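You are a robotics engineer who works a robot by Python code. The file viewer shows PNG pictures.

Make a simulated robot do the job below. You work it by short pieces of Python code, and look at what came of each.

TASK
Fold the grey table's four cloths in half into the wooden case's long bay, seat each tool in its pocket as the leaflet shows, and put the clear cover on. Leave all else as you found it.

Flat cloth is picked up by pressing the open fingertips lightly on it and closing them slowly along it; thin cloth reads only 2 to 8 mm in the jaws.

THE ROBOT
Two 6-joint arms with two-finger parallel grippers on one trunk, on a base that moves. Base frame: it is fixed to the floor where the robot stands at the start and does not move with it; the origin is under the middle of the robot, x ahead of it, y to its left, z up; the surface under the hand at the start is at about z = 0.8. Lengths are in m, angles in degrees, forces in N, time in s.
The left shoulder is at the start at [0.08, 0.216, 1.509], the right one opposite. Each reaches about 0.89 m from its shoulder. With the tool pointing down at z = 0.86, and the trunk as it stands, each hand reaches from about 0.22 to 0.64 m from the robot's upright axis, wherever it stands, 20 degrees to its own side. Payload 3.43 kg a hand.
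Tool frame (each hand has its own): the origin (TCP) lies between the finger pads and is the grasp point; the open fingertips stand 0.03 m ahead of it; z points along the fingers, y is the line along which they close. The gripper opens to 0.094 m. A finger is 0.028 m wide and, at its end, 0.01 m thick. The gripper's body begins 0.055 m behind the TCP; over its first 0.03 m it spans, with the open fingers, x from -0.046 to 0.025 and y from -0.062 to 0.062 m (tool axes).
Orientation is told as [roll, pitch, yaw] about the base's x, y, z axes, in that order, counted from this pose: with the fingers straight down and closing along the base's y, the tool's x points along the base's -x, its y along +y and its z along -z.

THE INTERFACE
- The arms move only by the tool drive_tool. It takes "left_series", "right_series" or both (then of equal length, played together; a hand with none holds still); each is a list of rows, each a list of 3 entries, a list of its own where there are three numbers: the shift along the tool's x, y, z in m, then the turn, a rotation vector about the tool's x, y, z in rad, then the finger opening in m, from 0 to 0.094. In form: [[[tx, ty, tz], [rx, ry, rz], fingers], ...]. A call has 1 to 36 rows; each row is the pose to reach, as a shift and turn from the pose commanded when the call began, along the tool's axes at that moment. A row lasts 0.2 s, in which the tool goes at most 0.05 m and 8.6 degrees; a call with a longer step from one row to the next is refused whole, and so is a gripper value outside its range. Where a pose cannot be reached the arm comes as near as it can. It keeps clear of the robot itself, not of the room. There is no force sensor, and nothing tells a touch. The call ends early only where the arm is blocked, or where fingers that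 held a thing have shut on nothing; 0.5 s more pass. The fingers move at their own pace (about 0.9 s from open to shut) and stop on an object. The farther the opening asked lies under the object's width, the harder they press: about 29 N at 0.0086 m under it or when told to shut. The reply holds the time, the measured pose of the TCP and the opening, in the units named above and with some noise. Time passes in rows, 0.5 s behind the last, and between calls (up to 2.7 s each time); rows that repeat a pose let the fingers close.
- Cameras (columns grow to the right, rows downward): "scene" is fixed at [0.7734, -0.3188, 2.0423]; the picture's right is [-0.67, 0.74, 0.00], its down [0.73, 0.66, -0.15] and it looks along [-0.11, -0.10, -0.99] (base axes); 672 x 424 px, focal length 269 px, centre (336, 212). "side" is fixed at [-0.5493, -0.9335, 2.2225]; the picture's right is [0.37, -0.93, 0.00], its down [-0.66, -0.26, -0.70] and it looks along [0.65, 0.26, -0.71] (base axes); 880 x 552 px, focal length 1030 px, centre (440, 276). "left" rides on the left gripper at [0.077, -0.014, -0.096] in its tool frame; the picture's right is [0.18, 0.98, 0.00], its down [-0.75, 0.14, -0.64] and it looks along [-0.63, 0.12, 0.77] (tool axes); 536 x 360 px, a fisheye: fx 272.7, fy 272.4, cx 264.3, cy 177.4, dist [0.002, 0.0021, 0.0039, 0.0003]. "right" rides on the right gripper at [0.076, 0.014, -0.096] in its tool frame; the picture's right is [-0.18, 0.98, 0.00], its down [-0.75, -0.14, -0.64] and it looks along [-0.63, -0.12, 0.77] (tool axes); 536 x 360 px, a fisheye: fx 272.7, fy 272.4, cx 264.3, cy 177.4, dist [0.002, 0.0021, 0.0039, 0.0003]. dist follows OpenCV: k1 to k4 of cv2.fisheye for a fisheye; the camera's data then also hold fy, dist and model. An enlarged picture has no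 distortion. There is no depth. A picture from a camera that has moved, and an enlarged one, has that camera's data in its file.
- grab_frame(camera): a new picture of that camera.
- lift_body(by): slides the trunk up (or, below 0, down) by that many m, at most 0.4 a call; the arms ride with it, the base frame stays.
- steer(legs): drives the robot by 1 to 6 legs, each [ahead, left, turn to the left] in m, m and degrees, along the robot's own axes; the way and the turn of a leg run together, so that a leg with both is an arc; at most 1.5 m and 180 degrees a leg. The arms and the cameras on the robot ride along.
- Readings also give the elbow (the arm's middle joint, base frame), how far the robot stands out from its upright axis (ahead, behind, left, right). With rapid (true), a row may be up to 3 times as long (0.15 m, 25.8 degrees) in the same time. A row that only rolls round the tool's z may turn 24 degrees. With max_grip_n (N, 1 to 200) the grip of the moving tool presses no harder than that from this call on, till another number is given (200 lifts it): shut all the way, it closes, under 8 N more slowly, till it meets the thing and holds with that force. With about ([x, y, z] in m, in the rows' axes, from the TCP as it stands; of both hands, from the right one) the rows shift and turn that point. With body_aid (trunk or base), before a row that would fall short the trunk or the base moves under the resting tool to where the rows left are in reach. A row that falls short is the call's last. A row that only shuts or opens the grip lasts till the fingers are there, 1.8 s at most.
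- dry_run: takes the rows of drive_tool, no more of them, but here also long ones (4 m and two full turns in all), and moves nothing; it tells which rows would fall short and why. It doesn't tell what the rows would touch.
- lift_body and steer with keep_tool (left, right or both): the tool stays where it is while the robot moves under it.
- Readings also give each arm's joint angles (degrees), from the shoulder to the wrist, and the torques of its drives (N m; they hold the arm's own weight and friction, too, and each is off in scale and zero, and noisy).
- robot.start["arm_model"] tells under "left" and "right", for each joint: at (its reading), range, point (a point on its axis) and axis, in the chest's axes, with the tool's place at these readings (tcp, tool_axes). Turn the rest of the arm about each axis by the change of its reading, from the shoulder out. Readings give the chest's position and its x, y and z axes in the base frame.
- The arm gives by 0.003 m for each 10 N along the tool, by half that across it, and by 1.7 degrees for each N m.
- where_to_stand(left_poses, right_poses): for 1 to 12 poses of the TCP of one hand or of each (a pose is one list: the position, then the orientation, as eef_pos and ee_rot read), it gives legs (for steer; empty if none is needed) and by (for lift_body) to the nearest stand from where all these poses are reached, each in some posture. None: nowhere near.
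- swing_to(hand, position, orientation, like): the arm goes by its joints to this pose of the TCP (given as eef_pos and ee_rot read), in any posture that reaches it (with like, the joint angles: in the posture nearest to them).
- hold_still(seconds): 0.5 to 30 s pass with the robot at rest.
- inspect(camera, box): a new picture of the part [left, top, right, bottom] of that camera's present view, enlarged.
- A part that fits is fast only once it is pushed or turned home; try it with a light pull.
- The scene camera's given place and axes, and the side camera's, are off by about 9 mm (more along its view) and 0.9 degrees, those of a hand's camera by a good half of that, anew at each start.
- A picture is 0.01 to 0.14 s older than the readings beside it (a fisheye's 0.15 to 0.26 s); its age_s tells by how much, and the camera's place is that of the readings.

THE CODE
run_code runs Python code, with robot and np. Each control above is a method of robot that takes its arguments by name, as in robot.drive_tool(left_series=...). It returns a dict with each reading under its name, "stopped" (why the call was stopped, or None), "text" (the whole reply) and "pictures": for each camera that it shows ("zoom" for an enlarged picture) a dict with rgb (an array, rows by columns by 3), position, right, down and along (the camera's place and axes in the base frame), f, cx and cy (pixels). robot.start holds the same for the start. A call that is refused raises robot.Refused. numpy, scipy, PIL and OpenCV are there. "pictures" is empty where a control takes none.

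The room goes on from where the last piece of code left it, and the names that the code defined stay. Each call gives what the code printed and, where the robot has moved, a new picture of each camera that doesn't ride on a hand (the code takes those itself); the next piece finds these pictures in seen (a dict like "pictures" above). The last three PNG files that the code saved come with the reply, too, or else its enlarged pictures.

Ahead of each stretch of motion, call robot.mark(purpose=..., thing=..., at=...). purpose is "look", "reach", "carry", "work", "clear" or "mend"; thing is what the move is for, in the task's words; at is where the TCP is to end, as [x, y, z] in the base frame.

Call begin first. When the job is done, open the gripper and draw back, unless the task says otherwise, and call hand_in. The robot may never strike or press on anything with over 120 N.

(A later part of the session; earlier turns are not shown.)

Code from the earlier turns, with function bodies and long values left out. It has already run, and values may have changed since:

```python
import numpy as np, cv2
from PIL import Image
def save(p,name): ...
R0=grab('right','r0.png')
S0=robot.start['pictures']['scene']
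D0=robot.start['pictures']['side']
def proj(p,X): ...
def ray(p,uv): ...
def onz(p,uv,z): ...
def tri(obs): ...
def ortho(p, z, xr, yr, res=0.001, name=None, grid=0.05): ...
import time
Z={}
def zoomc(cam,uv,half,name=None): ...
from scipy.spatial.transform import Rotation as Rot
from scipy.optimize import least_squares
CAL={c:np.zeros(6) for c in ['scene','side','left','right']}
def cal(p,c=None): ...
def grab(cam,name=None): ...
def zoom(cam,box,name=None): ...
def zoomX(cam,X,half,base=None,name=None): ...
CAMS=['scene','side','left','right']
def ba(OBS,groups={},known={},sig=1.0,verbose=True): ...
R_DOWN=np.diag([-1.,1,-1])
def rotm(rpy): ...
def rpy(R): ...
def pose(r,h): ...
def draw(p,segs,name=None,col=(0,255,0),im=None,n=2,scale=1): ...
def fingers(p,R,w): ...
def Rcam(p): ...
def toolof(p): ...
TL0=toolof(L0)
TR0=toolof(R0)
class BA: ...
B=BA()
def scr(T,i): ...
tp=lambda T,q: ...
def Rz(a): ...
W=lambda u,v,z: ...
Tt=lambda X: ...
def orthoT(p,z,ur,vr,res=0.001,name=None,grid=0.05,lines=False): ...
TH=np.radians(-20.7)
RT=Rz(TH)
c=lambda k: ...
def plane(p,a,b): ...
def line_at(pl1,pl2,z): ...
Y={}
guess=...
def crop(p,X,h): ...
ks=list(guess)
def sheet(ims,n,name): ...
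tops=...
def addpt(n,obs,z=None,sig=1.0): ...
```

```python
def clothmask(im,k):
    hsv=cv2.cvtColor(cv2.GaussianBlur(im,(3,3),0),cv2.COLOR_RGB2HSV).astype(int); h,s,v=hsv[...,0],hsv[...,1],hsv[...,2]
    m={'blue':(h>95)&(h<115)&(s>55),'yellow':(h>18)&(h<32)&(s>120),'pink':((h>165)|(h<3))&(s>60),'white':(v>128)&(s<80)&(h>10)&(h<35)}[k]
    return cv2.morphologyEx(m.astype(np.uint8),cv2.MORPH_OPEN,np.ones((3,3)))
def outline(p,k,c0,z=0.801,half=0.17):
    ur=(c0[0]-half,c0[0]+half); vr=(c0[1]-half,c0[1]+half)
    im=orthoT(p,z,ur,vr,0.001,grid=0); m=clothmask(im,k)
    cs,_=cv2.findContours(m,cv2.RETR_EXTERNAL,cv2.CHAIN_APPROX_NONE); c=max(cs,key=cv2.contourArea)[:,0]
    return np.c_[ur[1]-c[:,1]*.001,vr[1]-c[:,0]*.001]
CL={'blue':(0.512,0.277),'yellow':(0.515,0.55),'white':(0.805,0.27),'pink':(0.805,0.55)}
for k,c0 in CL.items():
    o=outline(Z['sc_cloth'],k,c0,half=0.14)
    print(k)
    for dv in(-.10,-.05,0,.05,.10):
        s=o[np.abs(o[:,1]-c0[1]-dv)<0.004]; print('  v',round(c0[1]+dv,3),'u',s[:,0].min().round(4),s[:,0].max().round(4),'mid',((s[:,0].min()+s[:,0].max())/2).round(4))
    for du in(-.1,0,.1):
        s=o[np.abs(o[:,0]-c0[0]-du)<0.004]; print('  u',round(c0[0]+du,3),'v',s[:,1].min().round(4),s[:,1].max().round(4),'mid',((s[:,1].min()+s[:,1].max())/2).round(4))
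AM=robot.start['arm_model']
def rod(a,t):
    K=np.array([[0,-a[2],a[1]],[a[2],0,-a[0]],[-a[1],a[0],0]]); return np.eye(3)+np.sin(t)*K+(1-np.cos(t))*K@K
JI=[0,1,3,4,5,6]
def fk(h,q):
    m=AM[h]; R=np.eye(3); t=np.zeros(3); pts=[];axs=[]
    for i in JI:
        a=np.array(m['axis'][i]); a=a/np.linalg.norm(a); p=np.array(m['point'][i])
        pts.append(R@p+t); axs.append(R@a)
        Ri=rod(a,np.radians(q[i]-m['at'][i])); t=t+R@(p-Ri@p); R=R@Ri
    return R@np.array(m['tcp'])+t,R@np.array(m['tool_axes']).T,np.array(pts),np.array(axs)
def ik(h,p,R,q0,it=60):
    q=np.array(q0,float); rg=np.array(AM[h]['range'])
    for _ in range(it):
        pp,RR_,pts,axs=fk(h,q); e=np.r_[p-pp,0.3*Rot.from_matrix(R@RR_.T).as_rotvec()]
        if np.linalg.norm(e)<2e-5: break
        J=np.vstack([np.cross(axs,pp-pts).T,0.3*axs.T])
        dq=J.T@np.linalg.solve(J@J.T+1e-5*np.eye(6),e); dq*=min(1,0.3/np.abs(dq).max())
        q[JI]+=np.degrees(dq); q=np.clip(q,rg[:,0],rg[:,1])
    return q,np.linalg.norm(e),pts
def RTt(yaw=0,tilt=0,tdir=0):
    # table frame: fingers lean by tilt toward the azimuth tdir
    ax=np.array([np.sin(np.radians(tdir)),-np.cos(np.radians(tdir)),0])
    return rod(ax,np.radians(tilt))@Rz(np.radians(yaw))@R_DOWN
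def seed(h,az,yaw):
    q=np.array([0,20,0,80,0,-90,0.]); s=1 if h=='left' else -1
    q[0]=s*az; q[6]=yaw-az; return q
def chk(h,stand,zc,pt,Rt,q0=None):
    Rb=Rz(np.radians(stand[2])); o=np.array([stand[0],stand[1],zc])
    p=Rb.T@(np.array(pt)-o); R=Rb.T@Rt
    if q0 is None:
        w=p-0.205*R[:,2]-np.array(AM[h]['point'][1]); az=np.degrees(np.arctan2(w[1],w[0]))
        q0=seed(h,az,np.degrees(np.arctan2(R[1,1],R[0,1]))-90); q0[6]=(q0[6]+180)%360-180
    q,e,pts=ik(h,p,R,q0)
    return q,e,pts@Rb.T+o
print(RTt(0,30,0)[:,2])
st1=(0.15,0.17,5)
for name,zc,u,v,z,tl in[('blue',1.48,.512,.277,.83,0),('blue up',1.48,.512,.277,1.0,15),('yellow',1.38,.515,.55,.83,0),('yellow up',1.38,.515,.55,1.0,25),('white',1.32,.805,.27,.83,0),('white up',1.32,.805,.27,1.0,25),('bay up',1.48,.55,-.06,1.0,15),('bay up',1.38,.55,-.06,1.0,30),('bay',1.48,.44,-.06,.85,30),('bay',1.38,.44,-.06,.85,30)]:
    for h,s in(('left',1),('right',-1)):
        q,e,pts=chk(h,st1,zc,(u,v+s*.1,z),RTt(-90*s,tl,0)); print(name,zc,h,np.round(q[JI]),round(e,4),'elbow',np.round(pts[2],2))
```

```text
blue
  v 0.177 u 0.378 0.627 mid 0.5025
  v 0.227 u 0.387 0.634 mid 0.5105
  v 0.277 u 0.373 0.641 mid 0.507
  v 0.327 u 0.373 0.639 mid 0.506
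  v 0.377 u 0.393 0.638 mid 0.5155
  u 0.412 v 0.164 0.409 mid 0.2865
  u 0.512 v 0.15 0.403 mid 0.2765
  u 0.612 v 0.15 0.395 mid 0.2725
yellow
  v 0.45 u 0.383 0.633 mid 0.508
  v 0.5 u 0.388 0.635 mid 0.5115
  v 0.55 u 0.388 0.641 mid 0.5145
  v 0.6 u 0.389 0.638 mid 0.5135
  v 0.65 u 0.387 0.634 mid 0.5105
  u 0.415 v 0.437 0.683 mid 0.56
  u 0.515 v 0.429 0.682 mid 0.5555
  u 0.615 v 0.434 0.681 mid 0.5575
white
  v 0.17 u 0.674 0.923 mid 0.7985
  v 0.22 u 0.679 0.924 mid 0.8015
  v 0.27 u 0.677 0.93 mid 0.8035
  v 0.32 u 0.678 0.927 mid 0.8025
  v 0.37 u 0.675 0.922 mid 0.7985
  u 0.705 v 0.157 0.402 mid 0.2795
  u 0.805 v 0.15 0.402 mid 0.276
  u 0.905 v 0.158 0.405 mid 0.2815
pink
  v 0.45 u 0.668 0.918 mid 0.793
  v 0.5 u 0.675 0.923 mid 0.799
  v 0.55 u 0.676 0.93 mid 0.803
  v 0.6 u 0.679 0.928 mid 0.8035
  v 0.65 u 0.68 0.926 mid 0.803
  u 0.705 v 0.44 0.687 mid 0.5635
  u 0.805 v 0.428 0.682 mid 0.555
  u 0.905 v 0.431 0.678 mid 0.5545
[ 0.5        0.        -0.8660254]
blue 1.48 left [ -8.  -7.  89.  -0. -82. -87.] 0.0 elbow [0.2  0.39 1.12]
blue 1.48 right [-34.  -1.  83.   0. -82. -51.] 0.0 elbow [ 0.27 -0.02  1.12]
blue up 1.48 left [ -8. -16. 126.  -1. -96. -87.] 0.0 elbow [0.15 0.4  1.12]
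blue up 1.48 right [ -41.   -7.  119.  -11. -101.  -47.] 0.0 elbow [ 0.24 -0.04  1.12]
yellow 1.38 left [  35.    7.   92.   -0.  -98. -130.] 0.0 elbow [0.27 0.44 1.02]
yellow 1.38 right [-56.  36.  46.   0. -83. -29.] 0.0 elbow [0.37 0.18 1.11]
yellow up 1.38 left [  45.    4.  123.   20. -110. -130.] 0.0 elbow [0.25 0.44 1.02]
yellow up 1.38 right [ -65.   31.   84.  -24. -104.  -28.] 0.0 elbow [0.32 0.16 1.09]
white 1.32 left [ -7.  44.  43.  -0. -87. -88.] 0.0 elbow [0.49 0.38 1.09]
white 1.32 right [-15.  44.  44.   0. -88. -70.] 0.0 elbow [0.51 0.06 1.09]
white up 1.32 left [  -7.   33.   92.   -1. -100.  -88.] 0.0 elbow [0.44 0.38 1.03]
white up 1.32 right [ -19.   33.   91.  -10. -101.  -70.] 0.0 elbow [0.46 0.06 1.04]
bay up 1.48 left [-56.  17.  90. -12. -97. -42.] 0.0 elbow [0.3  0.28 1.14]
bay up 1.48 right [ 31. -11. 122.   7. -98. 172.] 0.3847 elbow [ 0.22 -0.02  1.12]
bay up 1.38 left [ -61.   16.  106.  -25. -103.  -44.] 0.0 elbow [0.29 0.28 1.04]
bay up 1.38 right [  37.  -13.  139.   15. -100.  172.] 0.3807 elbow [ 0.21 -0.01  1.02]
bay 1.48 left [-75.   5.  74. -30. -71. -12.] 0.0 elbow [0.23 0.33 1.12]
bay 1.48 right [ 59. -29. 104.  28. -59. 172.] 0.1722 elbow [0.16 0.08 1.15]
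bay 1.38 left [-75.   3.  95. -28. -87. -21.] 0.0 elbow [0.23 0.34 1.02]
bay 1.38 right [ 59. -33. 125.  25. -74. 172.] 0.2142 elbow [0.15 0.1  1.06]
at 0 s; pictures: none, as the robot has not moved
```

```python
from scipy.spatial.transform import Slerp
from scipy.ndimage import uniform_filter1d
def seed(h,az,yaw):
    q=np.array([0,20,0,80,0,-90,0.]); s=1 if h=='left' else -1
    q[0]=s*az; q[6]=s*(yaw-az); return q
HS=('left','right')
LAST=robot.start; LOG=[]
GR={'left':0.094,'right':0.094}
CMD={'left':(TL0[0].copy(),TL0[1].copy()),'right':(TR0[0].copy(),TR0[1].copy())}
def meas(h): return toolof(grab(h))
def tab(P): return Tt(P[0]),RT.T@P[1]
def wor(p,R): return RT@np.asarray(p,float),RT@R
def stand(r=None):
    r=r or LAST; x,y,_=r['chest position']; ax=np.array(r['chest axes'])
    u=Tt(np.array([x,y,0])); return u[0],u[1],np.degrees(np.arctan2(ax[0][1],ax[0][0])-TH),r['chest position'][2]
def show(r):
    global LAST
    LAST=r; LOG.append(r)
    print('t',r['clock'],'stopped',r['stopped'],'stand',np.round(stand(r),3))
    for h in HS:
        p,R=tab(pose(r,h)); print(' ',h,np.round(p,4),np.round(rpy(R),1),'grip',r[h+'_grip_width'],'err',np.round(1000*Tt(pose(r,h)[0]-CMD[h][0]),1),'q',r[h+'_joint angles'])
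def resync(hs=HS):
    for h in hs: CMD[h]=meas(h)
def mk(keys,v=0.044,w=7.6,sm=2.0,start=None):
    """keys: dicts with left/right=(p,R,grip) in the table frame; optional n (least rows), v"""
    hs=[h for h in HS if any(h in k for k in keys)]
    cur={h:(start[h] if start else (*tab(CMD[h]),GR[h])) for h in hs}
    T=[0.];K={h:[cur[h]] for h in hs}
    for k in keys:
        n=k.get('n',0.3)
        for h in hs:
            a=K[h][-1]; b=k.get(h,a)
            b=(np.array(a[0] if b[0] is None else b[0],float),a[1] if b[1] is None else b[1],a[2] if len(b)<3 or b[2] is None else b[2]); K[h].append(b)
            n=max(n,np.linalg.norm(b[0]-a[0])/k.get('v',v),np.degrees(Rot.from_matrix(b[1]@a[1].T).magnitude())/k.get('w',w))
        T.append(T[-1]+n)
    T=np.array(T); N=int(np.ceil(T[-1]+sm-1e-6)); T=T*(N-sm)/T[-1]+sm/2
    tt=np.arange(0,N*20+1)/20; tc=np.clip(tt,T[0],T[-1]); out={}
    for h in hs:
        P=np.stack([np.interp(tc,T,[k[0][i] for k in K[h]]) for i in range(3)],1); g=np.interp(tc,T,[k[2] for k in K[h]])
        Q=Slerp(T,Rot.from_matrix([k[1] for k in K[h]]))(tc).as_quat()
        for i in range(1,len(Q)):
            if Q[i]@Q[i-1]<0: Q[i]*=-1
        if sm>0:
            n=int(sm*20)|1; P=uniform_filter1d(P,n,axis=0,mode='nearest'); Q=uniform_filter1d(Q,n,axis=0,mode='nearest')
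        out[h]=[(P[i],Rot.from_quat(Q[i]).as_matrix(),float(g[i])) for i in range(20,len(tt),20)]
    return out
def rows(seq,ref):
    p0,R0=ref; return [[(R0.T@(RT@p-p0)).tolist(),Rot.from_matrix(R0.T@RT@R).as_rotvec().tolist(),float(np.clip(g,0,0.094))] for p,R,g in seq]
def play(tr,quiet=False,**kw):
    N=len(next(iter(tr.values())))
    nch=int(np.ceil(N/36)); 
    for i in range(0,N,36):
        r=robot.drive_tool(**{h+'_series':rows(s[i:i+36],CMD[h]) for h,s in tr.items()},**kw)
        for h,s in tr.items():
            p,R,g=s[i:i+36][-1]; CMD[h]=wor(p,R); GR[h]=g
        if r['stopped']:
            show(r); print(r['text']); raise RuntimeError('stopped: '+str(r['stopped']))
    if quiet:
        global LAST; LAST=r; LOG.append(r)
    else: show(r)
    return r
def dry(tr):
    N=len(next(iter(tr.values()))); ix=np.unique(np.round(np.linspace(0,N-1,min(N,36))).astype(int))
    return robot.dry_run(**{h+'_series':rows([s[i] for i in ix],CMD[h]) for h,s in tr.items()})['text']
def dry_at(st,keys):
    """dry-run key poses as if the robot stood at st=(u,v,heading,chest z)"""
    s0=stand(); A=Rz(np.radians(s0[2]-st[2])); o1=np.array([st[0],st[1],st[3]]); o0=np.array([s0[0],s0[1],s0[3]])
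    tr={h:[(A@(np.array(k[h][0])-o1)+o0,A@k[h][1],0.03) for k in keys] for h in HS if h in keys[0]}
    return dry(tr)
def pair(u,v,z,tilt=0,ang=0,d=0.10,g=None,tip=True,**kw):
    """both hands on a line along v; (u,v,z) is the middle between the fingertips"""
    k=dict(kw); A=Rz(np.radians(ang))
    for h,s in(('left',1),('right',-1)):
        R=A@RTt(-90*s,tilt,0); k[h]=(np.array([u,v,z])+A@np.array([0,s*d,0])-0.03*R[:,2],R,g)
    return k
S1=(0.10,0.22,0,1.41)
for nm,keys in[('blue',[pair(.51,.277,.9),pair(.51,.277,.8),pair(.51,.277,.96,20),pair(.55,-.055,.96,25),pair(.54,-.055,.9,30),pair(.45,-.055,.826,35),pair(.40,-.055,.9,30)]),
               ('yellow',[pair(.5,.3,.9),pair(.512,.556,.86),pair(.512,.556,.8),pair(.512,.556,.96,20)])]:
    print(nm,dry_at(S1,keys))
    for k in keys:
        print('   ',[(np.round(chk(h,S1,S1[3],k[h][0],k[h][1])[0][JI]).astype(int).tolist(),round(chk(h,S1,S1[3],k[h][0],k[h][1])[1],3)) for h in HS])
```

```text
blue left hand would fall short: row 5, 6, 7 (row 5: the arm would meet the robot's body; short by 0.023 m and 2.0 degrees; no clear posture reaches the last pose from here; it does with the base -0.2 m ahead and 0.0 to the left; with body_aid the robot looks for a place from which the rows are in reach)
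right hand would fall short: row 6, 7 (row 6: the arm would meet the robot's body; short by 0.077 m and 4.0 degrees; no clear posture reaches the last pose from here; it does with the base 0.0 m ahead and 0.1 to the left; it does with the tool turned by [0.0, 30.0, 0.0] degrees about the base axes; with body_aid the robot looks for a place from which the rows are in reach)
    [([-10, -1, 114, 0, -113, -80], np.float64(0.0)), ([-28, 4, 108, 0, -112, -62], np.float64(0.0))]
    [([-10, -3, 98, 0, -95, -80], np.float64(0.0)), ([-28, 3, 91, 0, -94, -62], np.float64(0.0))]
    [([-13, -11, 132, -5, -102, -79], np.float64(0.0)), ([-35, -4, 125, -12, -105, -60], np.float64(0.0))]
    [([-55, 22, 91, -20, -97, -40], np.float64(0.0)), ([30, -3, 123, 12, -98, -116], np.float64(0.0))]
    [([-58, 17, 85, -25, -85, -33], np.float64(0.0)), ([33, -10, 117, 16, -81, -122], np.float64(0.0))]
    [([-71, 10, 80, -34, -79, -16], np.float64(0.0)), ([50, -23, 112, 28, -67, -146], np.float64(0.0))]
    [([-75, 8, 97, -29, -96, -20], np.float64(0.0)), ([57, -26, 129, 25, -86, -145], np.float64(0.0))]
yellow right hand would fall short: row 4 (row 4: the arm would meet the robot's body; short by 0.083 m and 11.0 degrees; no clear posture reaches the last pose from here; it does with the base -0.1 m ahead and 0.0 to the left and the trunk moved by -0.15; with body_aid the robot looks for a place from which the rows are in reach)
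    [([-6, -3, 116, 0, -113, -84], np.float64(0.0)), ([-31, 5, 107, 0, -112, -59], np.float64(0.0))]
    [([34, 7, 97, 0, -104, -124], np.float64(0.0)), ([-54, 36, 52, 0, -89, -36], np.float64(0.0))]
    [([34, 7, 86, 0, -93, -124], np.float64(0.0)), ([-54, 41, 32, 0, -73, -36], np.float64(0.0))]
    [([41, 1, 120, 13, -105, -126], np.float64(0.0)), ([-61, 28, 81, -18, -99, -34], np.float64(0.0))]
at 0 s; pictures: scene, side
```

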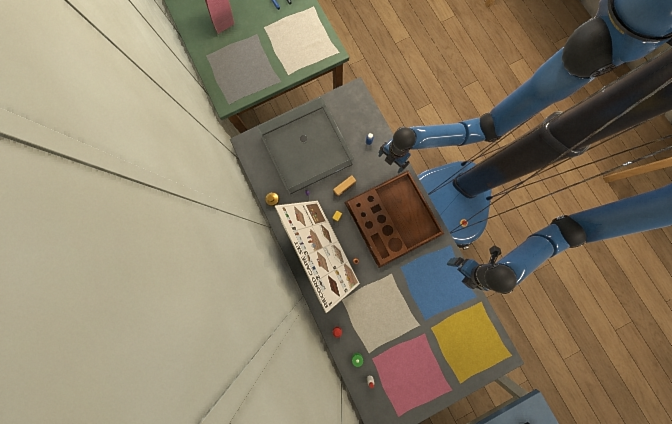

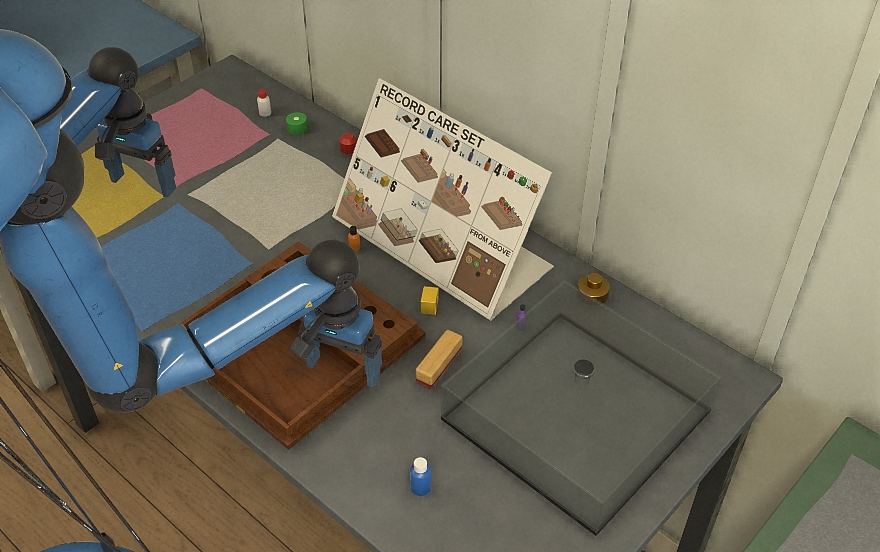

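```python
def dry_q(h,q):
    p,R,pts,_=fk(h,q); s0=stand(); A=Rz(np.radians(s0[2])); o=np.array([s0[0],s0[1],s0[3]])
    return dry({h:[(A@p+o,A@R,0.03)]})
t0=time.time()
for j2 in(-40,-30,-20,-10,0,10,20,30,45,60):
    line=[]
    for j1 in(-75,-65,-58,-50,-40,-25,0,30,50,70,90):
        f=min(105,j2+125); q=[-j1*-1,j2,0,f-j2,0,-f,0]
        t=dry_q('right',q); line.append('.' if 'every row' in t else ('B' if 'body' in t.split(';')[0] else 'x'))
    print(j2,' '.join(line))
print(time.time()-t0)
```

```text
-40 B B B B B B B B B B B
-30 B B . . . . . B B B B
-20 B B . . . . . B B B B
-10 B B . . . . . . . . .
0 B B x x . . . . . . .
10 B x x x x . . . . . .
20 x x x x x x . . . . .
30 x x x x x x . . . . .
45 x x x x x x . . . . .
60 x x x x x x x . . x x
13.599234819412231
at 0 s; pictures: scene, side
```

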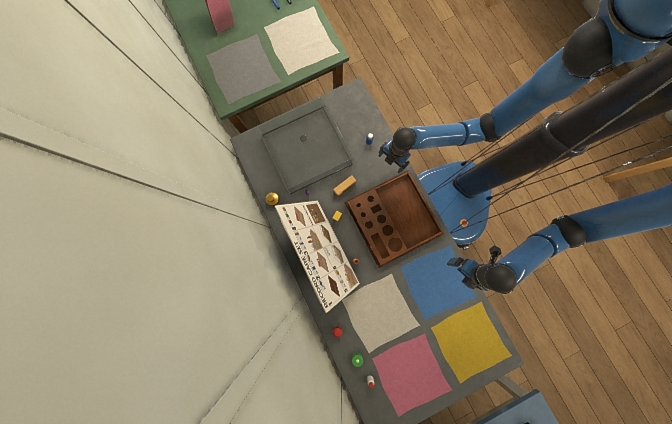

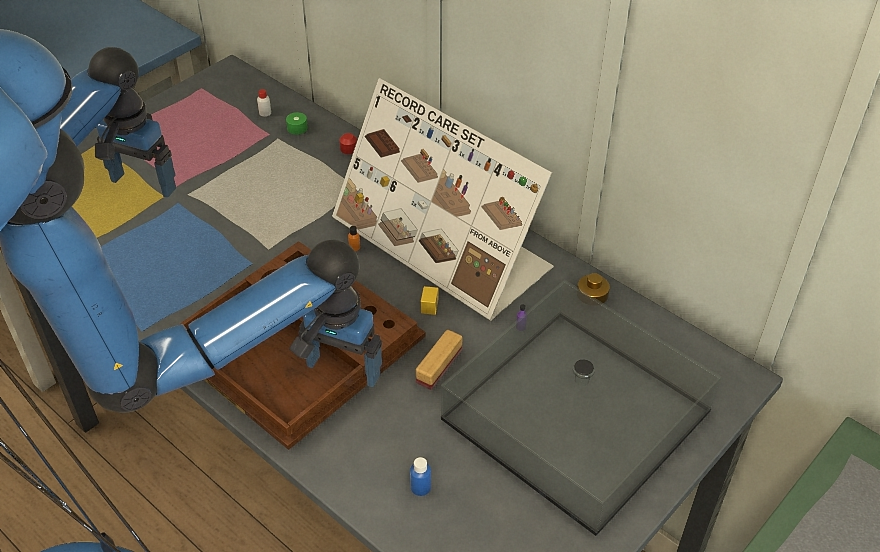

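```python
def test(st,keys,verbose=True):
    t=dry_at(st,keys); print(st,t[:400])
    if verbose:
        for k in keys:
            print('   ',[(np.round(chk(h,st,st[3],k[h][0],k[h][1])[0][JI]).astype(int).tolist(),float(round(chk(h,st,st[3],k[h][0],k[h][1])[1],3))) for h in HS if h in k])
SB=(0.0,0.08,0,1.41)
test(SB,[pair(.51,.277,.88),pair(.51,.277,.8),pair(.51,.277,.95,20),pair(.55,-.055,.95,25),pair(.54,-.055,.9,30),pair(.45,-.055,.826,35),pair(.42,-.055,.88,30),pair(.45,-.055,.92,15)])
test((0.05,0.33,0,1.41),[pair(.512,.556,.88),pair(.512,.556,.8),pair(.512,.556,.95,20)])
test((0.21,0.25,0,1.41),[pair(.8,.277,.88),pair(.8,.277,.8),pair(.8,.277,.95,20)])
test((0.23,0.34,12,1.41),[pair(.8,.556,.88),pair(.8,.556,.8),pair(.8,.556,.95,20)])
```

```text
(0.0, 0.08, 0, 1.41) every row is in reach
    [([11, 14, 92, 0, -105, -101], 0.0), ([-36, 30, 67, 0, -97, -54], 0.0)]
    [([11, 13, 78, 0, -91, -101], 0.0), ([-36, 32, 48, 0, -81, -54], 0.0)]
    [([13, 4, 115, 4, -99, -102], 0.0), ([-42, 20, 92, -13, -97, -52], 0.0)]
    [([-34, 17, 96, -14, -92, -59], 0.0), ([3, 5, 111, 1, -92, -93], 0.0)]
    [([-36, 11, 93, -17, -80, -54], 0.0), ([3, -1, 108, 2, -77, -93], 0.0)]
    [([-47, -2, 93, -27, -68, -38], 0.0), ([5, -19, 109, 3, -55, -96], 0.0)]
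    [([-48, -3, 106, -22, -83, -43], 0.0), ([5, -21, 122, 3, -71, -95], 0.0)]
    [([-39, 9, 104, -10, -101, -54], 0.0), ([4, -5, 120, 1, -100, -93], 0.0)]
(0.05, 0.33, 0, 1.41) every row is in reach
    [([16, 7, 100, 0, -107, -106], 0.0), ([-42, 26, 73, 0, -99, -48], 0.0)]
    [([16, 7, 86, 0, -93, -106], 0.0), ([-42, 28, 56, 0, -84, -48], 0.0)]
    [([20, -2, 121, 7, -101, -108], 0.0), ([-49, 18, 95, -15, -100, -46], 0.0)]
(0.21, 0.25, 0, 1.41) every row is in reach
    [([-10, 27, 71, 0, -98, -80], 0.0), ([-16, 29, 68, 0, -97, -74], 0.0)]
    [([-10, 29, 54, 0, -83, -80], 0.0), ([-16, 32, 49, 0, -81, -74], 0.0)]
    [([-12, 16, 99, -4, -95, -79], 0.0), ([-18, 18, 96, -6, -95, -73], 0.0)]
(0.23, 0.34, 12, 1.41) every row is in reach
    [([-3, 32, 63, 0, -95, -99], 0.0), ([-23, 32, 63, 0, -95, -55], 0.0)]
    [([-3, 36, 42, 0, -78, -99], 0.0), ([-23, 36, 42, 0, -78, -55], 0.0)]
    [([-1, 20, 93, 4, -93, -100], 0.0), ([-28, 22, 89, -13, -96, -53], 0.0)]
at 0 s; pictures: scene, side
```

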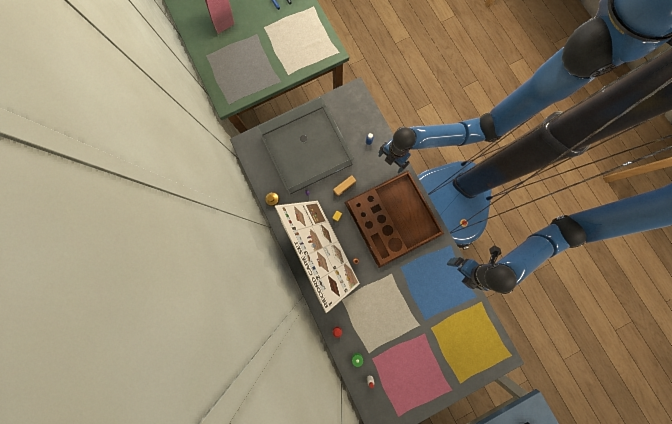

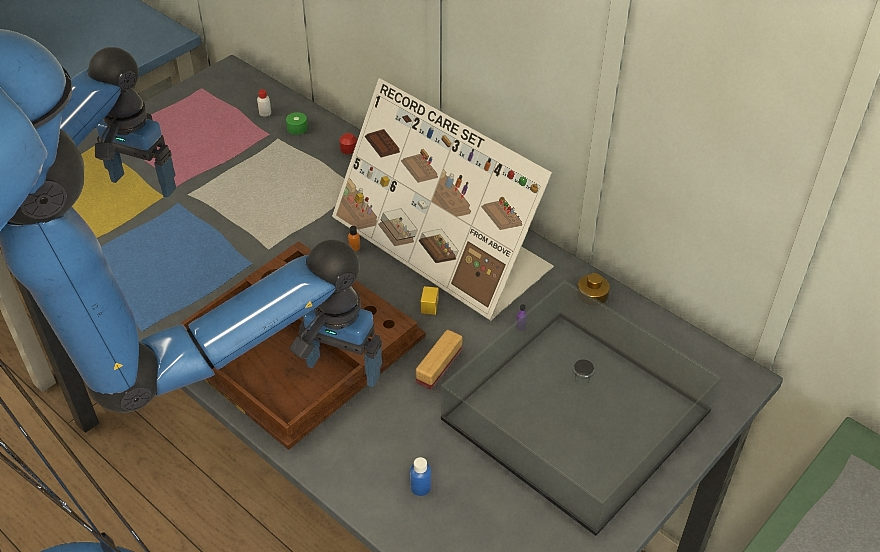

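```python
def leg(a,b):
    d=Rz(-np.radians(a[2]))[:2,:2]@(np.array(b[:2])-np.array(a[:2])); th=np.radians(b[2]-a[2])
    if abs(th)>1e-4:
        V=np.array([[np.sin(th),-(1-np.cos(th))],[1-np.cos(th),np.sin(th)]])/th; d=np.linalg.solve(V,d)
    return [float(d[0]),float(d[1]),float(np.degrees(th))]
def drive_to(*sts,**kw):
    a=stand(); legs=[]
    for b in sts: legs.append(leg(a,b)); a=b
    r=robot.steer(legs=legs,**kw); resync(); show(r); return r
def lift(by,**kw):
    r=robot.lift_body(by=float(by),**kw); resync(); show(r); return r
def mark(purpose,thing,at): robot.mark(purpose=purpose,thing=thing,at=[float(x) for x in W(*at)])
mark('reach','blue cloth',(0.51,0.277,0.83))
r=drive_to(SB); print(r['text'])
L1=grab('left','z1.png'); R1=grab('right','z2.png')
```

```text
t 1.7 stopped None stand [-0.     0.078  0.016  1.508]
  left [0.5296 0.117  1.0787] [ 0.1  0.  -0.1] grip 0.094 err [ 0.3 -0.2 -0.7] q [-21.6, 23.4, 0.0, 90.1, 0.0, -113.6, 21.5]
  right [ 0.3538 -0.3407  0.9788] [0.1 0.  0.1] grip 0.094 err [-0.1 -0.3  0.1] q [36.7, -2.0, 0.0, 105.7, 0.0, -103.7, -36.7]
clock: 1.7
left_eef_pos: [0.5368, -0.0778, 1.0787]
left_ee_rot: [0.1, 0.0, -20.8]
left_grip_width: 0.094
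left_joint angles: [-21.6, 23.4, 0.0, 90.1, 0.0, -113.6, 21.5]
left_joint torques: [0.15, 14.55, -0.68, 6.98, -0.02, 0.14, 0.11]
left_elbow: [0.311, 0.129, 1.191]
right_eef_pos: [0.2105, -0.4438, 0.9788]
right_ee_rot: [0.1, 0.0, -20.6]
right_grip_width: 0.094
right_joint angles: [36.7, -2.0, 0.0, 105.7, 0.0, -103.7, -36.7]
right_joint torques: [0.05, 8.98, 0.06, 7.0, 0.02, -0.06, 0.05]
right_elbow: [0.04, -0.176, 1.145]
trunk travel left (down, up): [-0.84, 0.0]
robot x, y, heading: [0.029, 0.0753, -20.6]
stands out: [0.58, 0.37, 0.36, 0.48]
chest position: [0.0273, 0.0736, 1.5084]
chest axes: [[0.9355, -0.3532, 0.0002], [0.3532, 0.9355, 0.0011], [-0.0006, -0.0009, 1.0]]
at 2 s; pictures: scene, side, z1.png, z2.png
```

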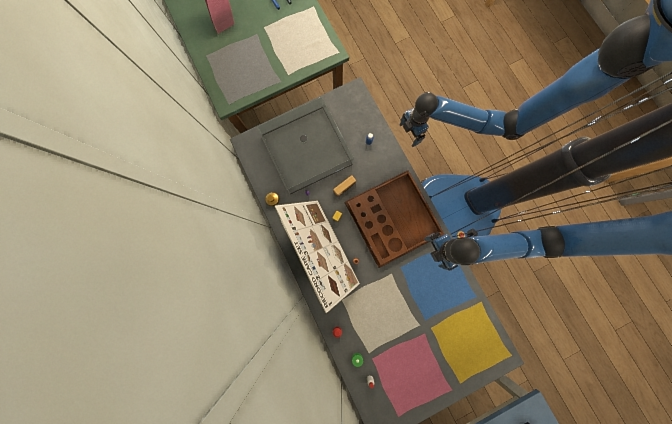

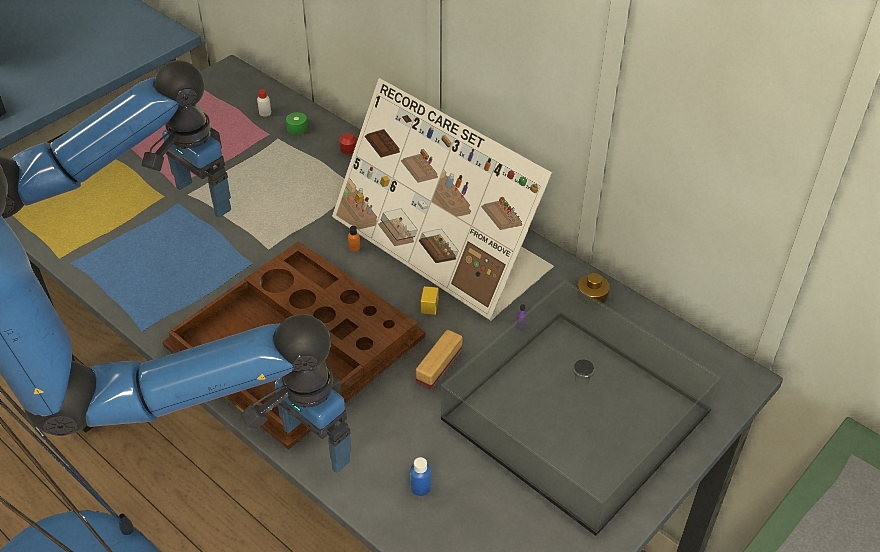

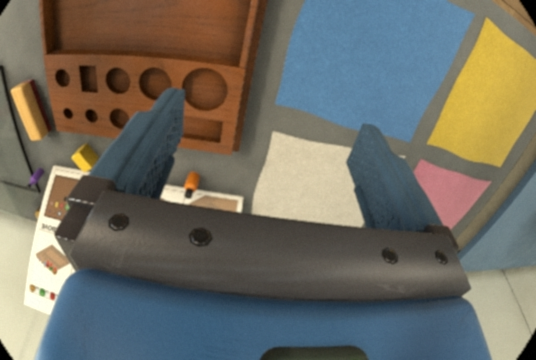

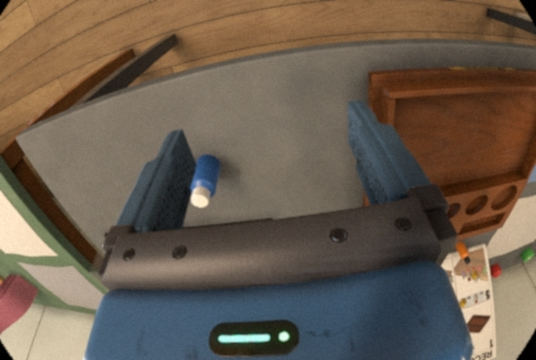

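```python
Z['sd_case1']=zoom('side',[250,235,430,365]); Z['l_case1']=zoom('left',[100,50,260,160]); Z['l_case1b']=zoom('left',[45,55,170,140]); Z['r_case1']=zoom('right',[365,65,536,230])
Z['sc_case1']=zoom('scene',[342,188,412,272])
# case model, table frame
POCK={'blue':(0.6635,-0.0815,0.018),'orange':(0.6635,-0.134,0.0125),'purple':(0.6635,-0.182,0.0105),'brass':(0.602,0.049,0.031),'green':(0.602,-0.0215,0.024),'red':(0.602,-0.079,0.0202),'white':(0.602,-0.182,0.015)}
for k,x in POCK.items(): B.add('P_'+k,x)
B.add('P_brush',(0.6635,0.0225,0.018,0.0565)); B.add('P_yellow',(0.602,-0.1305,0.0213,0.0153)); B.add('cyaw',[0.0])
B.add('blk',(0.545,-0.059,0.157,0.157)); B.add('bayu',[0.018])
def circ(k,n=24):
    a=np.arange(n)*2*np.pi/n
    return lambda v,e=0:np.c_[v['P_'+k][0]+v['P_'+k][2]*np.cos(a+e),v['P_'+k][1]+v['P_'+k][2]*np.sin(a+e),np.full(n,v['ztop'][0])]@RT.T
def rect(key,n=6,sides=(0,1,2,3),zk='ztop',rng=(-.8,.8)):
    t=np.linspace(*rng,n)
    def f(v,e=0):
        cu,cv,a,b=v[key]; o=np.ones(n); s=t+e
        q=np.concatenate([[np.c_[a*o,b*s],np.c_[a*s,b*o],np.c_[-a*o,b*s],np.c_[a*s,-b*o]][i] for i in sides])
        q=q@Rz(v['cyaw'][0])[:2,:2].T+[cu,cv]
        return np.c_[q,np.full(len(q),v[zk][0])]@RT.T
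    return f
def bayedge(n=14):
    t=np.linspace(-.85,.85,n)
    def f(v,e=0):
        cu,cv,a,b=v['blk']; q=np.c_[np.full(n,v['bayu'][0]),b*(t+e)]@Rz(v['cyaw'][0])[:2,:2].T+[cu,cv]
        return np.c_[q,np.full(n,v['ztop'][0])]@RT.T
    return f
PRIM={k:circ(k) for k in POCK}; PRIM['brush']=rect('P_brush'); PRIM['yellow']=rect('P_yellow',4,rng=(-.7,.7))
PRIM['far']=rect('blk',14,(0,)); PRIM['lr']=rect('blk',6,(1,3),rng=(.2,.9)); PRIM['bay']=bayedge()
def overlay(p,v=None,name=None,scale=1):
    v=v or B.v; im=np.asarray(p['rgb']).astype(np.uint8).copy()
    if scale!=1: im=cv2.resize(im,None,fx=scale,fy=scale,interpolation=cv2.INTER_CUBIC)
    for k,f in PRIM.items():
        for u in (proj(cal(p),f(v))+.5)*scale-.5:
            if np.abs(u).max()<5000: cv2.circle(im,(int(u[0]*16),int(u[1]*16)),16,(0,255,0),-1,cv2.LINE_AA,4)
    if name: Image.fromarray(im).save(name)
    return im
overlay(Z['sd_case1'],name='z1.png')
sheet([overlay(Z[k]) for k in('l_case1','l_case1b','r_case1','l_pock')],2,'z2.png'); overlay(Z['sc_case1'],name='z3.png');
```

```text
at 2 s; pictures: z1.png, z2.png, z3.png
```

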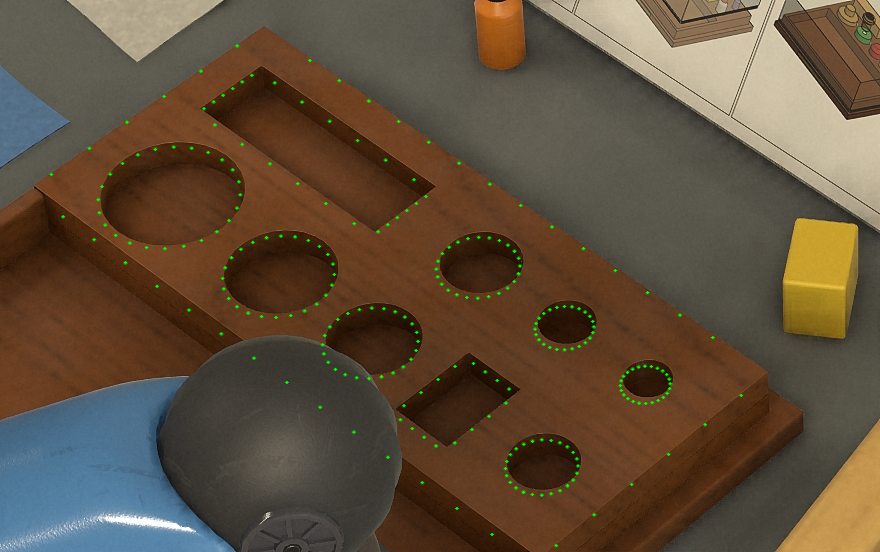

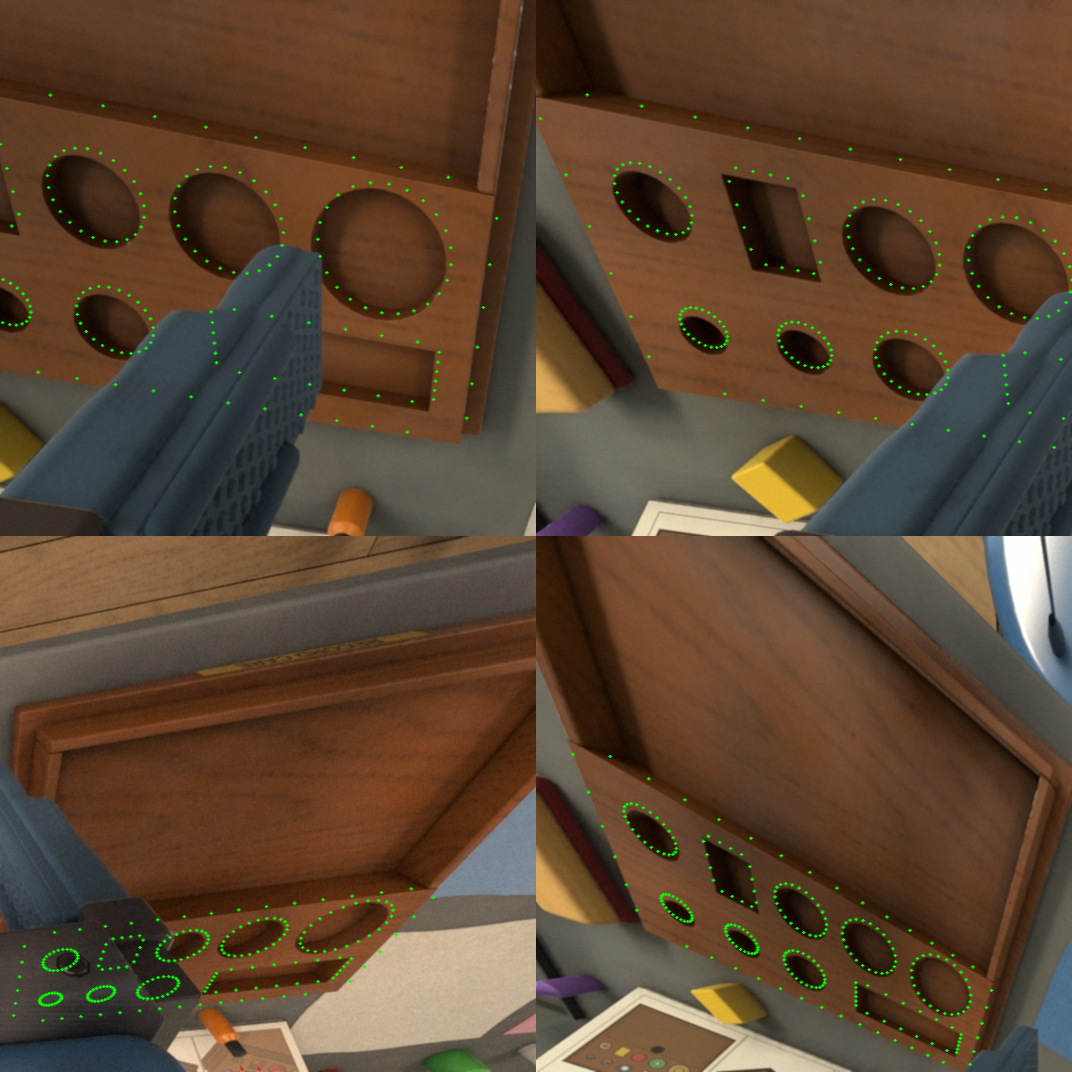

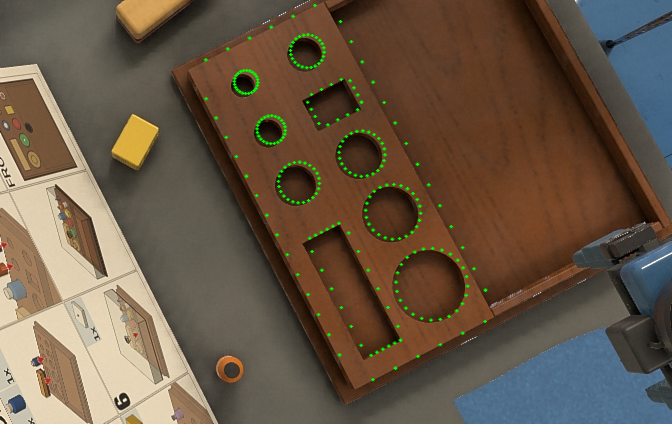

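```python
from scipy.ndimage import map_coordinates
def prep(p):
    if '_f' not in p:
        im=np.asarray(p['rgb']).astype(np.float32); p['_f']=cv2.GaussianBlur(im,(0,0),0.8)
        f=p['_f']; p['_wood']=((f[...,0]>1.35*f[...,1])&(f[...,1]>=0.95*f[...,2])&(f[...,0]>1.6*f[...,2]))|((f.max(-1)<45)&(f[...,0]>1.3*f[...,2]))
    return p['_f']
def snap(p,q,X,X2,rad=4,wood='both',thr=2.0,pol=None):
    f=prep(p); a=proj(q,X); t=proj(q,X2)-a; t/=np.linalg.norm(t,axis=1,keepdims=True); n=np.c_[t[:,1],-t[:,0]]
    s=np.arange(-rad-1,rad+1.01,0.25); H,Wd=f.shape[:2]
    pts=a[:,None,None,:]+s[None,:,None,None]*n[:,None,None,:]+np.array([-1.5,0,1.5])[None,None,:,None]*t[:,None,None,:]
    ok=(pts[...,0].min((1,2))>1)&(pts[...,0].max((1,2))<Wd-2)&(pts[...,1].min((1,2))>1)&(pts[...,1].max((1,2))<H-2)&((X-q['position'])@q['along']>0)
    val=np.stack([map_coordinates(f[...,c],[pts[...,1],pts[...,0]],order=1,mode='nearest').mean(2) for c in range(3)],-1)
    d=(val[:,8:]-val[:,:-8])/2; g=np.linalg.norm(d,axis=-1); sg=s[4:-4]
    if pol is not None: g=np.maximum(pol(d),0)
    i=g.argmax(1); gm=g.max(1); w=np.maximum(g-0.7*gm[:,None],0)*(np.abs(sg[None]-sg[i][:,None])<2); off=(w*sg).sum(1)/np.maximum(w.sum(1),1e-9)
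    ok&=(gm>thr)&(i>0)&(i<len(sg)-1)
    if wood:
        m=map_coordinates(p['_wood'].astype(float),[pts[:,:,1,1],pts[:,:,1,0]],order=0,mode='nearest')
        ok&=(m.mean(1)>0.95) if wood=='both' else (m[:,0]+m[:,-1]>0)
    return ok,a+off[:,None]*n,n
VIEWS=[]   # (picture, view id, primitives)
EDG=[]
def viewcal(p,v):
    q=cal(p,v[p['cam']])
    if p.get('view') in v: q=cal(q,v[p['view']])
    return q
def addview(p,vid=None,prims=None):
    if vid and p['cam'] in HS:
        p['view']='V_'+vid
        if p['view'] not in B.v: B.add(p['view'],np.zeros(6),(np.zeros(6),np.array([.0004]*3+[.0008]*3)))
    VIEWS.append((p,prims or list(PRIM)))
def resnap(rad,which=None):
    for j,(p,prims) in enumerate(VIEWS):
        if which is not None and j not in which: continue
        q=viewcal(p,B.v); E=[]
        for k in prims:
            ok,uv,n=snap(p,q,PRIM[k](B.v),PRIM[k](B.v,0.01),rad,'both' if k not in('far',) else 'one')
            if ok.sum()>=4: E.append((k,ok,uv[ok],n[ok]))
        p['_E']=E
def edgeres(v,split=False):
    Xs={k:f(v) for k,f in PRIM.items()}; out=[]
    for p,_ in VIEWS:
        E=p.get('_E')
        if not E: 
            out.append(np.zeros(0)); continue
        q=viewcal(p,v); X=np.concatenate([Xs[k][ok] for k,ok,_,_ in E])
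        out.append(((proj(q,X)-np.concatenate([e[2] for e in E]))*np.concatenate([e[3] for e in E])).sum(1)/0.8)
    return out if split else np.concatenate(out)
def _res(s,v,split=False):
    r=[(v[n]-m)/sd for n,(m,sd) in s.pri.items()]
    cc={};o=[]
    for p,uv,fn,sig,name in s.obs:
        if id(p) not in cc: cc[id(p)]=viewcal(p,v) if name[:3] not in('scr','tip') or p['cam'] not in HS else cal(p,v[p['cam']])
        o.append(((proj(cc[id(p)],fn(v))-uv)/sig).ravel())
    if split: return o
    return np.concatenate(r+o+[np.atleast_1d(f(v)).ravel() for f in s.extra])
BA.res=_res
B.extra=[edgeres]
B.v['bayu'][:]=0.024; B.v['blk'][0]=0.5475; B.v['bayu'][:]=0.021
B.pri['blk']=(B.v['blk'].copy(),np.array([.01,.01,.0002,.01]))
for k in POCK: B.v['P_'+k][0]+=0.0015
B.v['P_brush'][0]+=0.0015; B.v['P_yellow'][0]+=0.0015
addview(Z['sd_case1']); addview(Z['sc_case']); addview(Z['sc_case1']); addview(Z['l_case1'],'l1'); addview(Z['l_case1b'],'l1'); addview(Z['l_pock'],'l0'); addview(Z['r_case1'],'r1',['brass','green','bay']); addview(Z['r_f'],'r0',['white','yellow','bay'])
B.obs=[o for o in B.obs if o[4] not in('bFL','pPur','pWhi','pBra')]
for k in('bFL','pPur','pWhi','pBra'): B.v.pop(k)
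t0=time.time()
for rad in(6,3):
    resnap(rad); B.solve()
    for c_ in CAMS: CAL[c_]=B.v[c_].copy()
print(time.time()-t0)
print([(len(r),round(float(np.median(np.abs(r)))*0.8,2)) for r in edgeres(B.v,True)]); B.report(2)
for k in B.v:
    if k[:2] in('P_','V_') or k in('zt','ztop','cyaw','blk','bayu'): print(k,np.round(B.v[k],4),np.round(B.sd[k]*1000,1))
```

```text
scene [-5.4 -6.4 11.7] [ 0.08 -0.71 -0.16] sd [2.8 3.1 1.2] [0.14 0.13 0.05]
side [-0.1  2.6  2.6] [-0.52  0.29  0.05] sd [1.6 1.5 1.7] [0.05 0.06 0.04]
left [-4.7  5.6  4.3] [ 0.16  0.15 -0.56] sd [0.2 0.4 0.9] [0.07 0.07 0.05]
right [-2.1  2.2 -9.8] [-0.44  0.33  0.03] sd [0.2 0.4 0.9] [0.11 0.08 0.08]
cost 190.3154192058876 1487
scene [-5.7 -6.5 11.3] [ 0.08 -0.7  -0.14] sd [2.8 3.1 1.2] [0.14 0.13 0.05]
side [-0.8  2.8  2. ] [-0.51  0.32  0.04] sd [1.5 1.5 1.7] [0.05 0.05 0.04]
left [-4.6  5.5  4.2] [ 0.12  0.12 -0.57] sd [0.2 0.4 0.9] [0.07 0.07 0.05]
right [-2.1  2.2 -9.8] [-0.44  0.32  0.06] sd [0.2 0.4 0.9] [0.1  0.08 0.08]
cost 104.5744605682422 1547
4.253746032714844
[(231, 0.18), (248, 0.11), (247, 0.1), (126, 0.1), (163, 0.11), (241, 0.19), (57, 0.14), (36, 0.14)]
blue right [-4.   0.7]
zt [0.8018] [1.2]
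ztop [0.8398] [0.9]
P_blue [ 0.6657 -0.082   0.0178] [0.6 0.5 0.1]
P_orange [ 0.6657 -0.1339  0.0123] [0.6 0.5 0. ]
P_purple [ 0.6658 -0.1819  0.0103] [0.6 0.5 0.1]
P_brass [0.6036 0.0477 0.0313] [0.6 0.5 0.1]
P_green [ 0.6037 -0.0222  0.0243] [0.6 0.4 0.1]
P_red [ 0.6038 -0.0801  0.0203] [0.6 0.4 0. ]
P_white [ 0.6038 -0.1819  0.0151] [0.6 0.4 0. ]
P_brush [0.6656 0.0218 0.0185 0.0564] [0.6 0.5 0.1 0.1]
P_yellow [ 0.6038 -0.131   0.0214  0.0154] [0.6 0.4 0.1 0.1]
cyaw [0.0008] [0.9]
blk [ 0.5456 -0.06    0.157   0.1569] [0.7 0.5 0.2 0.2]
bayu [0.0202] [0.3]
V_l1 [ 0.0013  0.0003  0.0004 -0.0002  0.0007 -0.0001] [0.4 0.3 0.4 0.7 0.8 0.7]
V_l0 [ 0.0001  0.0002 -0.0003 -0.0002 -0.0002 -0.0001] [0.3 0.3 0.4 0.7 0.7 0.7]
V_r1 [ 0.0001  0.0002 -0.0002 -0.0003  0.0004  0.0003] [0.4 0.4 0.4 0.8 0.7 0.8]
V_r0 [-0.0001 -0.0001 -0.      0.0001 -0.0001  0.    ] [0.3 0.3 0.4 0.7 0.7 0.8]
at 2 s; pictures: none, as the robot has not moved
```

```python
B.obs=[o for o in B.obs if not(o[4]=='blue' and o[0] is R0)]
B.pri['V_l1']=(np.zeros(6),np.array([.0015]*3+[.0015]*3))
B.solve()
for c_ in CAMS: CAL[c_]=B.v[c_].copy()
print(B.v['zt'],B.v['ztop'],Tt(B.v['t_blue']))
Z['sd_cl1']=zoom('side',[0,85,350,335]); Z['sc_cl1']=zoom('scene',[340,240,520,420])
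def sqfit(o):
    def f(x):
        q=(o-x[:2])@Rz(x[2])[:2,:2]; return np.max(np.abs(q)-x[3:5],1)
    s=least_squares(f,[*o.mean(0),0,.125,.125],loss='cauchy',f_scale=0.004); x=s.x.copy(); x[2]=np.degrees(x[2]); return x
for k,c0 in CL.items():
    print(k,[np.round(sqfit(outline(Z[n],k,c0,z=0.802,half=0.145)),4).tolist() for n in('sd_cl1','sc_cl1')])
# bay floor: far-left inner corner, seen by the side camera
z=Z['sd_case1']; 
for uv in[(49,229)]:
    d=ray(cal(z),np.array(uv,float)); o=cal(z)['position']; t=(0.5658-Tt(o)[0])/Tt(d)[0]; print('floor corner',Tt(o+t*d))
for k,uv in[('brass',(172,163)),('green',(280,247)),('red',(375,324)),('blue',(481,256)),('white',(543,457))]:
    pk=B.v['P_'+k]; d=Tt(ray(cal(z),np.array(uv,float))); o=Tt(cal(z)['position'])
    ts=np.linspace(1.5,2.3,8001); X=o+ts[:,None]*d; r=np.hypot(X[:,0]-pk[0],X[:,1]-pk[1]); i=np.where(r<pk[2])[0]
    print(k,'floor z',X[i[-1],2] if len(i) else None)
zoom('side',[255,245,335,315],'z1.png'); Z['sd_pk2']=zoom('side',[325,280,405,355],'z2.png');
```

```text
scene [-6.  -3.6 10.8] [ 0.2  -0.7  -0.16] sd [2.8 2.8 1.2] [0.13 0.13 0.05]
side [-0.8  3.1  1.9] [-0.5   0.32  0.03] sd [1.6 1.5 1.7] [0.05 0.06 0.04]
left [-4.7  5.5  4.6] [ 0.13  0.08 -0.58] sd [0.2 0.4 0.9] [0.07 0.07 0.06]
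right [-2.1  2.2 -9.2] [-0.4   0.35  0.13] sd [0.2 0.4 0.9] [0.11 0.08 0.08]
cost 88.14236140683039 1545
[0.80185687] [0.83941168] [ 0.47319045 -0.43774599  0.86979564]
blue [[0.5091, 0.2767, -3.9373, 0.1234, 0.1238], [0.5106, 0.2763, -3.5859, 0.1232, 0.1239]]
yellow [[0.5093, 0.5183, -2.4686, 0.124, 0.0872], [0.5107, 0.5557, -1.0105, 0.1241, 0.124]]
white [[0.8007, 0.2759, -1.1326, 0.1241, 0.1249], [0.7995, 0.2771, 0.0149, 0.1236, 0.1237]]
pink [[0.8841, 0.5388, -5.5506, 0.039, 0.1103], [0.7997, 0.5555, -3.003, 0.1239, 0.1238]]
floor corner [0.5658     0.09025764 0.81626558]
brass floor z 0.8266260481933099
green floor z 0.8291715174677388
red floor z 0.8262086977036893
blue floor z 0.824213536165477
white floor z 0.824428424918084
at 2 s; pictures: z1.png, z2.png
```

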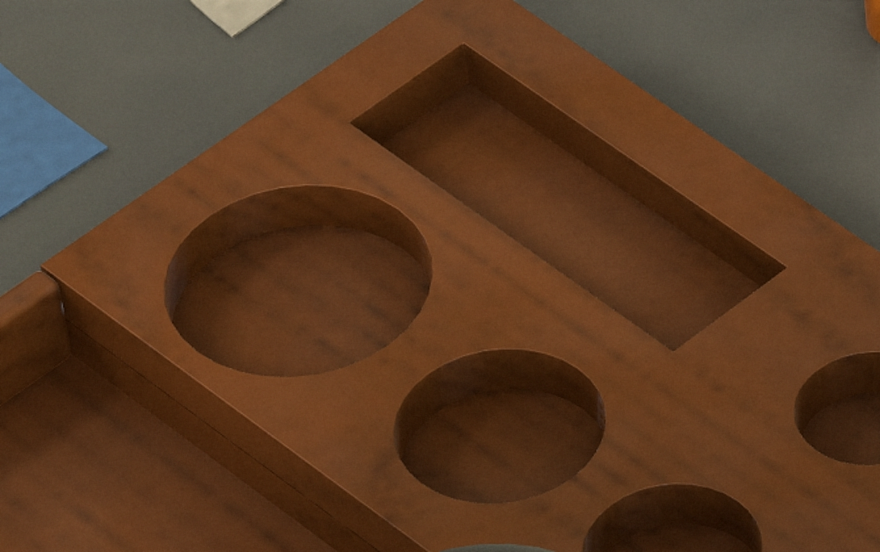

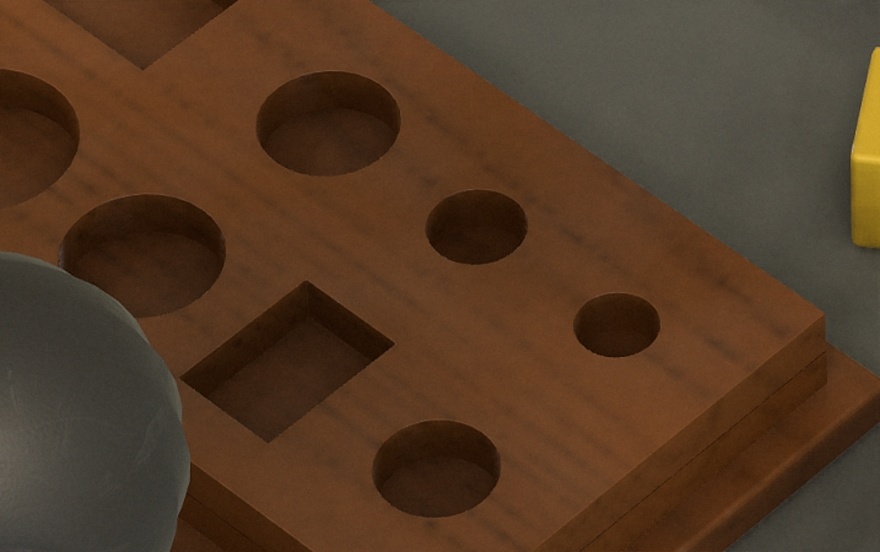

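```python
resync()
cb=(0.510,0.2765,-3.8)
mark('reach','blue cloth',(cb[0],cb[1],0.83))
tr=mk([pair(cb[0],cb[1],0.935,0,cb[2],g=0.06)])
print(len(tr['left']),dry(tr))
play(tr)
Hb={h:grab(h) for h in HS}
for h in HS: print(h,np.round(1000*Tt(toolof(Hb[h])[0]-CMD[h][0]),1),np.round(np.degrees(Rot.from_matrix(toolof(Hb[h])[1]@CMD[h][1].T).as_rotvec()),2))
sheet([Hb[h]['rgb'] for h in HS],2,'z1.png')
```

```text
15 every row is in reach
t 5.3 stopped None stand [-0.     0.08   0.054  1.508]
  left [0.5171 0.3771 0.9643] [ -0.1   0.2 -93.7] grip 0.0601 err [ 0.5  0.8 -0.7] q [10.4, 14.3, 0.0, 82.8, -0.2, -97.2, -104.2]
  right [0.5029 0.1778 0.9656] [-0.2  0.  86.3] grip 0.0601 err [-0.5  1.1  0.6] q [-36.6, 29.1, 0.0, 60.5, -0.1, -89.4, -49.7]
left [-0.6  1.4  0.1] [0.12 0.13 0.13]
right [-0.9  1.4  0.5] [ 0.01 -0.18  0.06]
at 5 s; pictures: scene, side, z1.png
```

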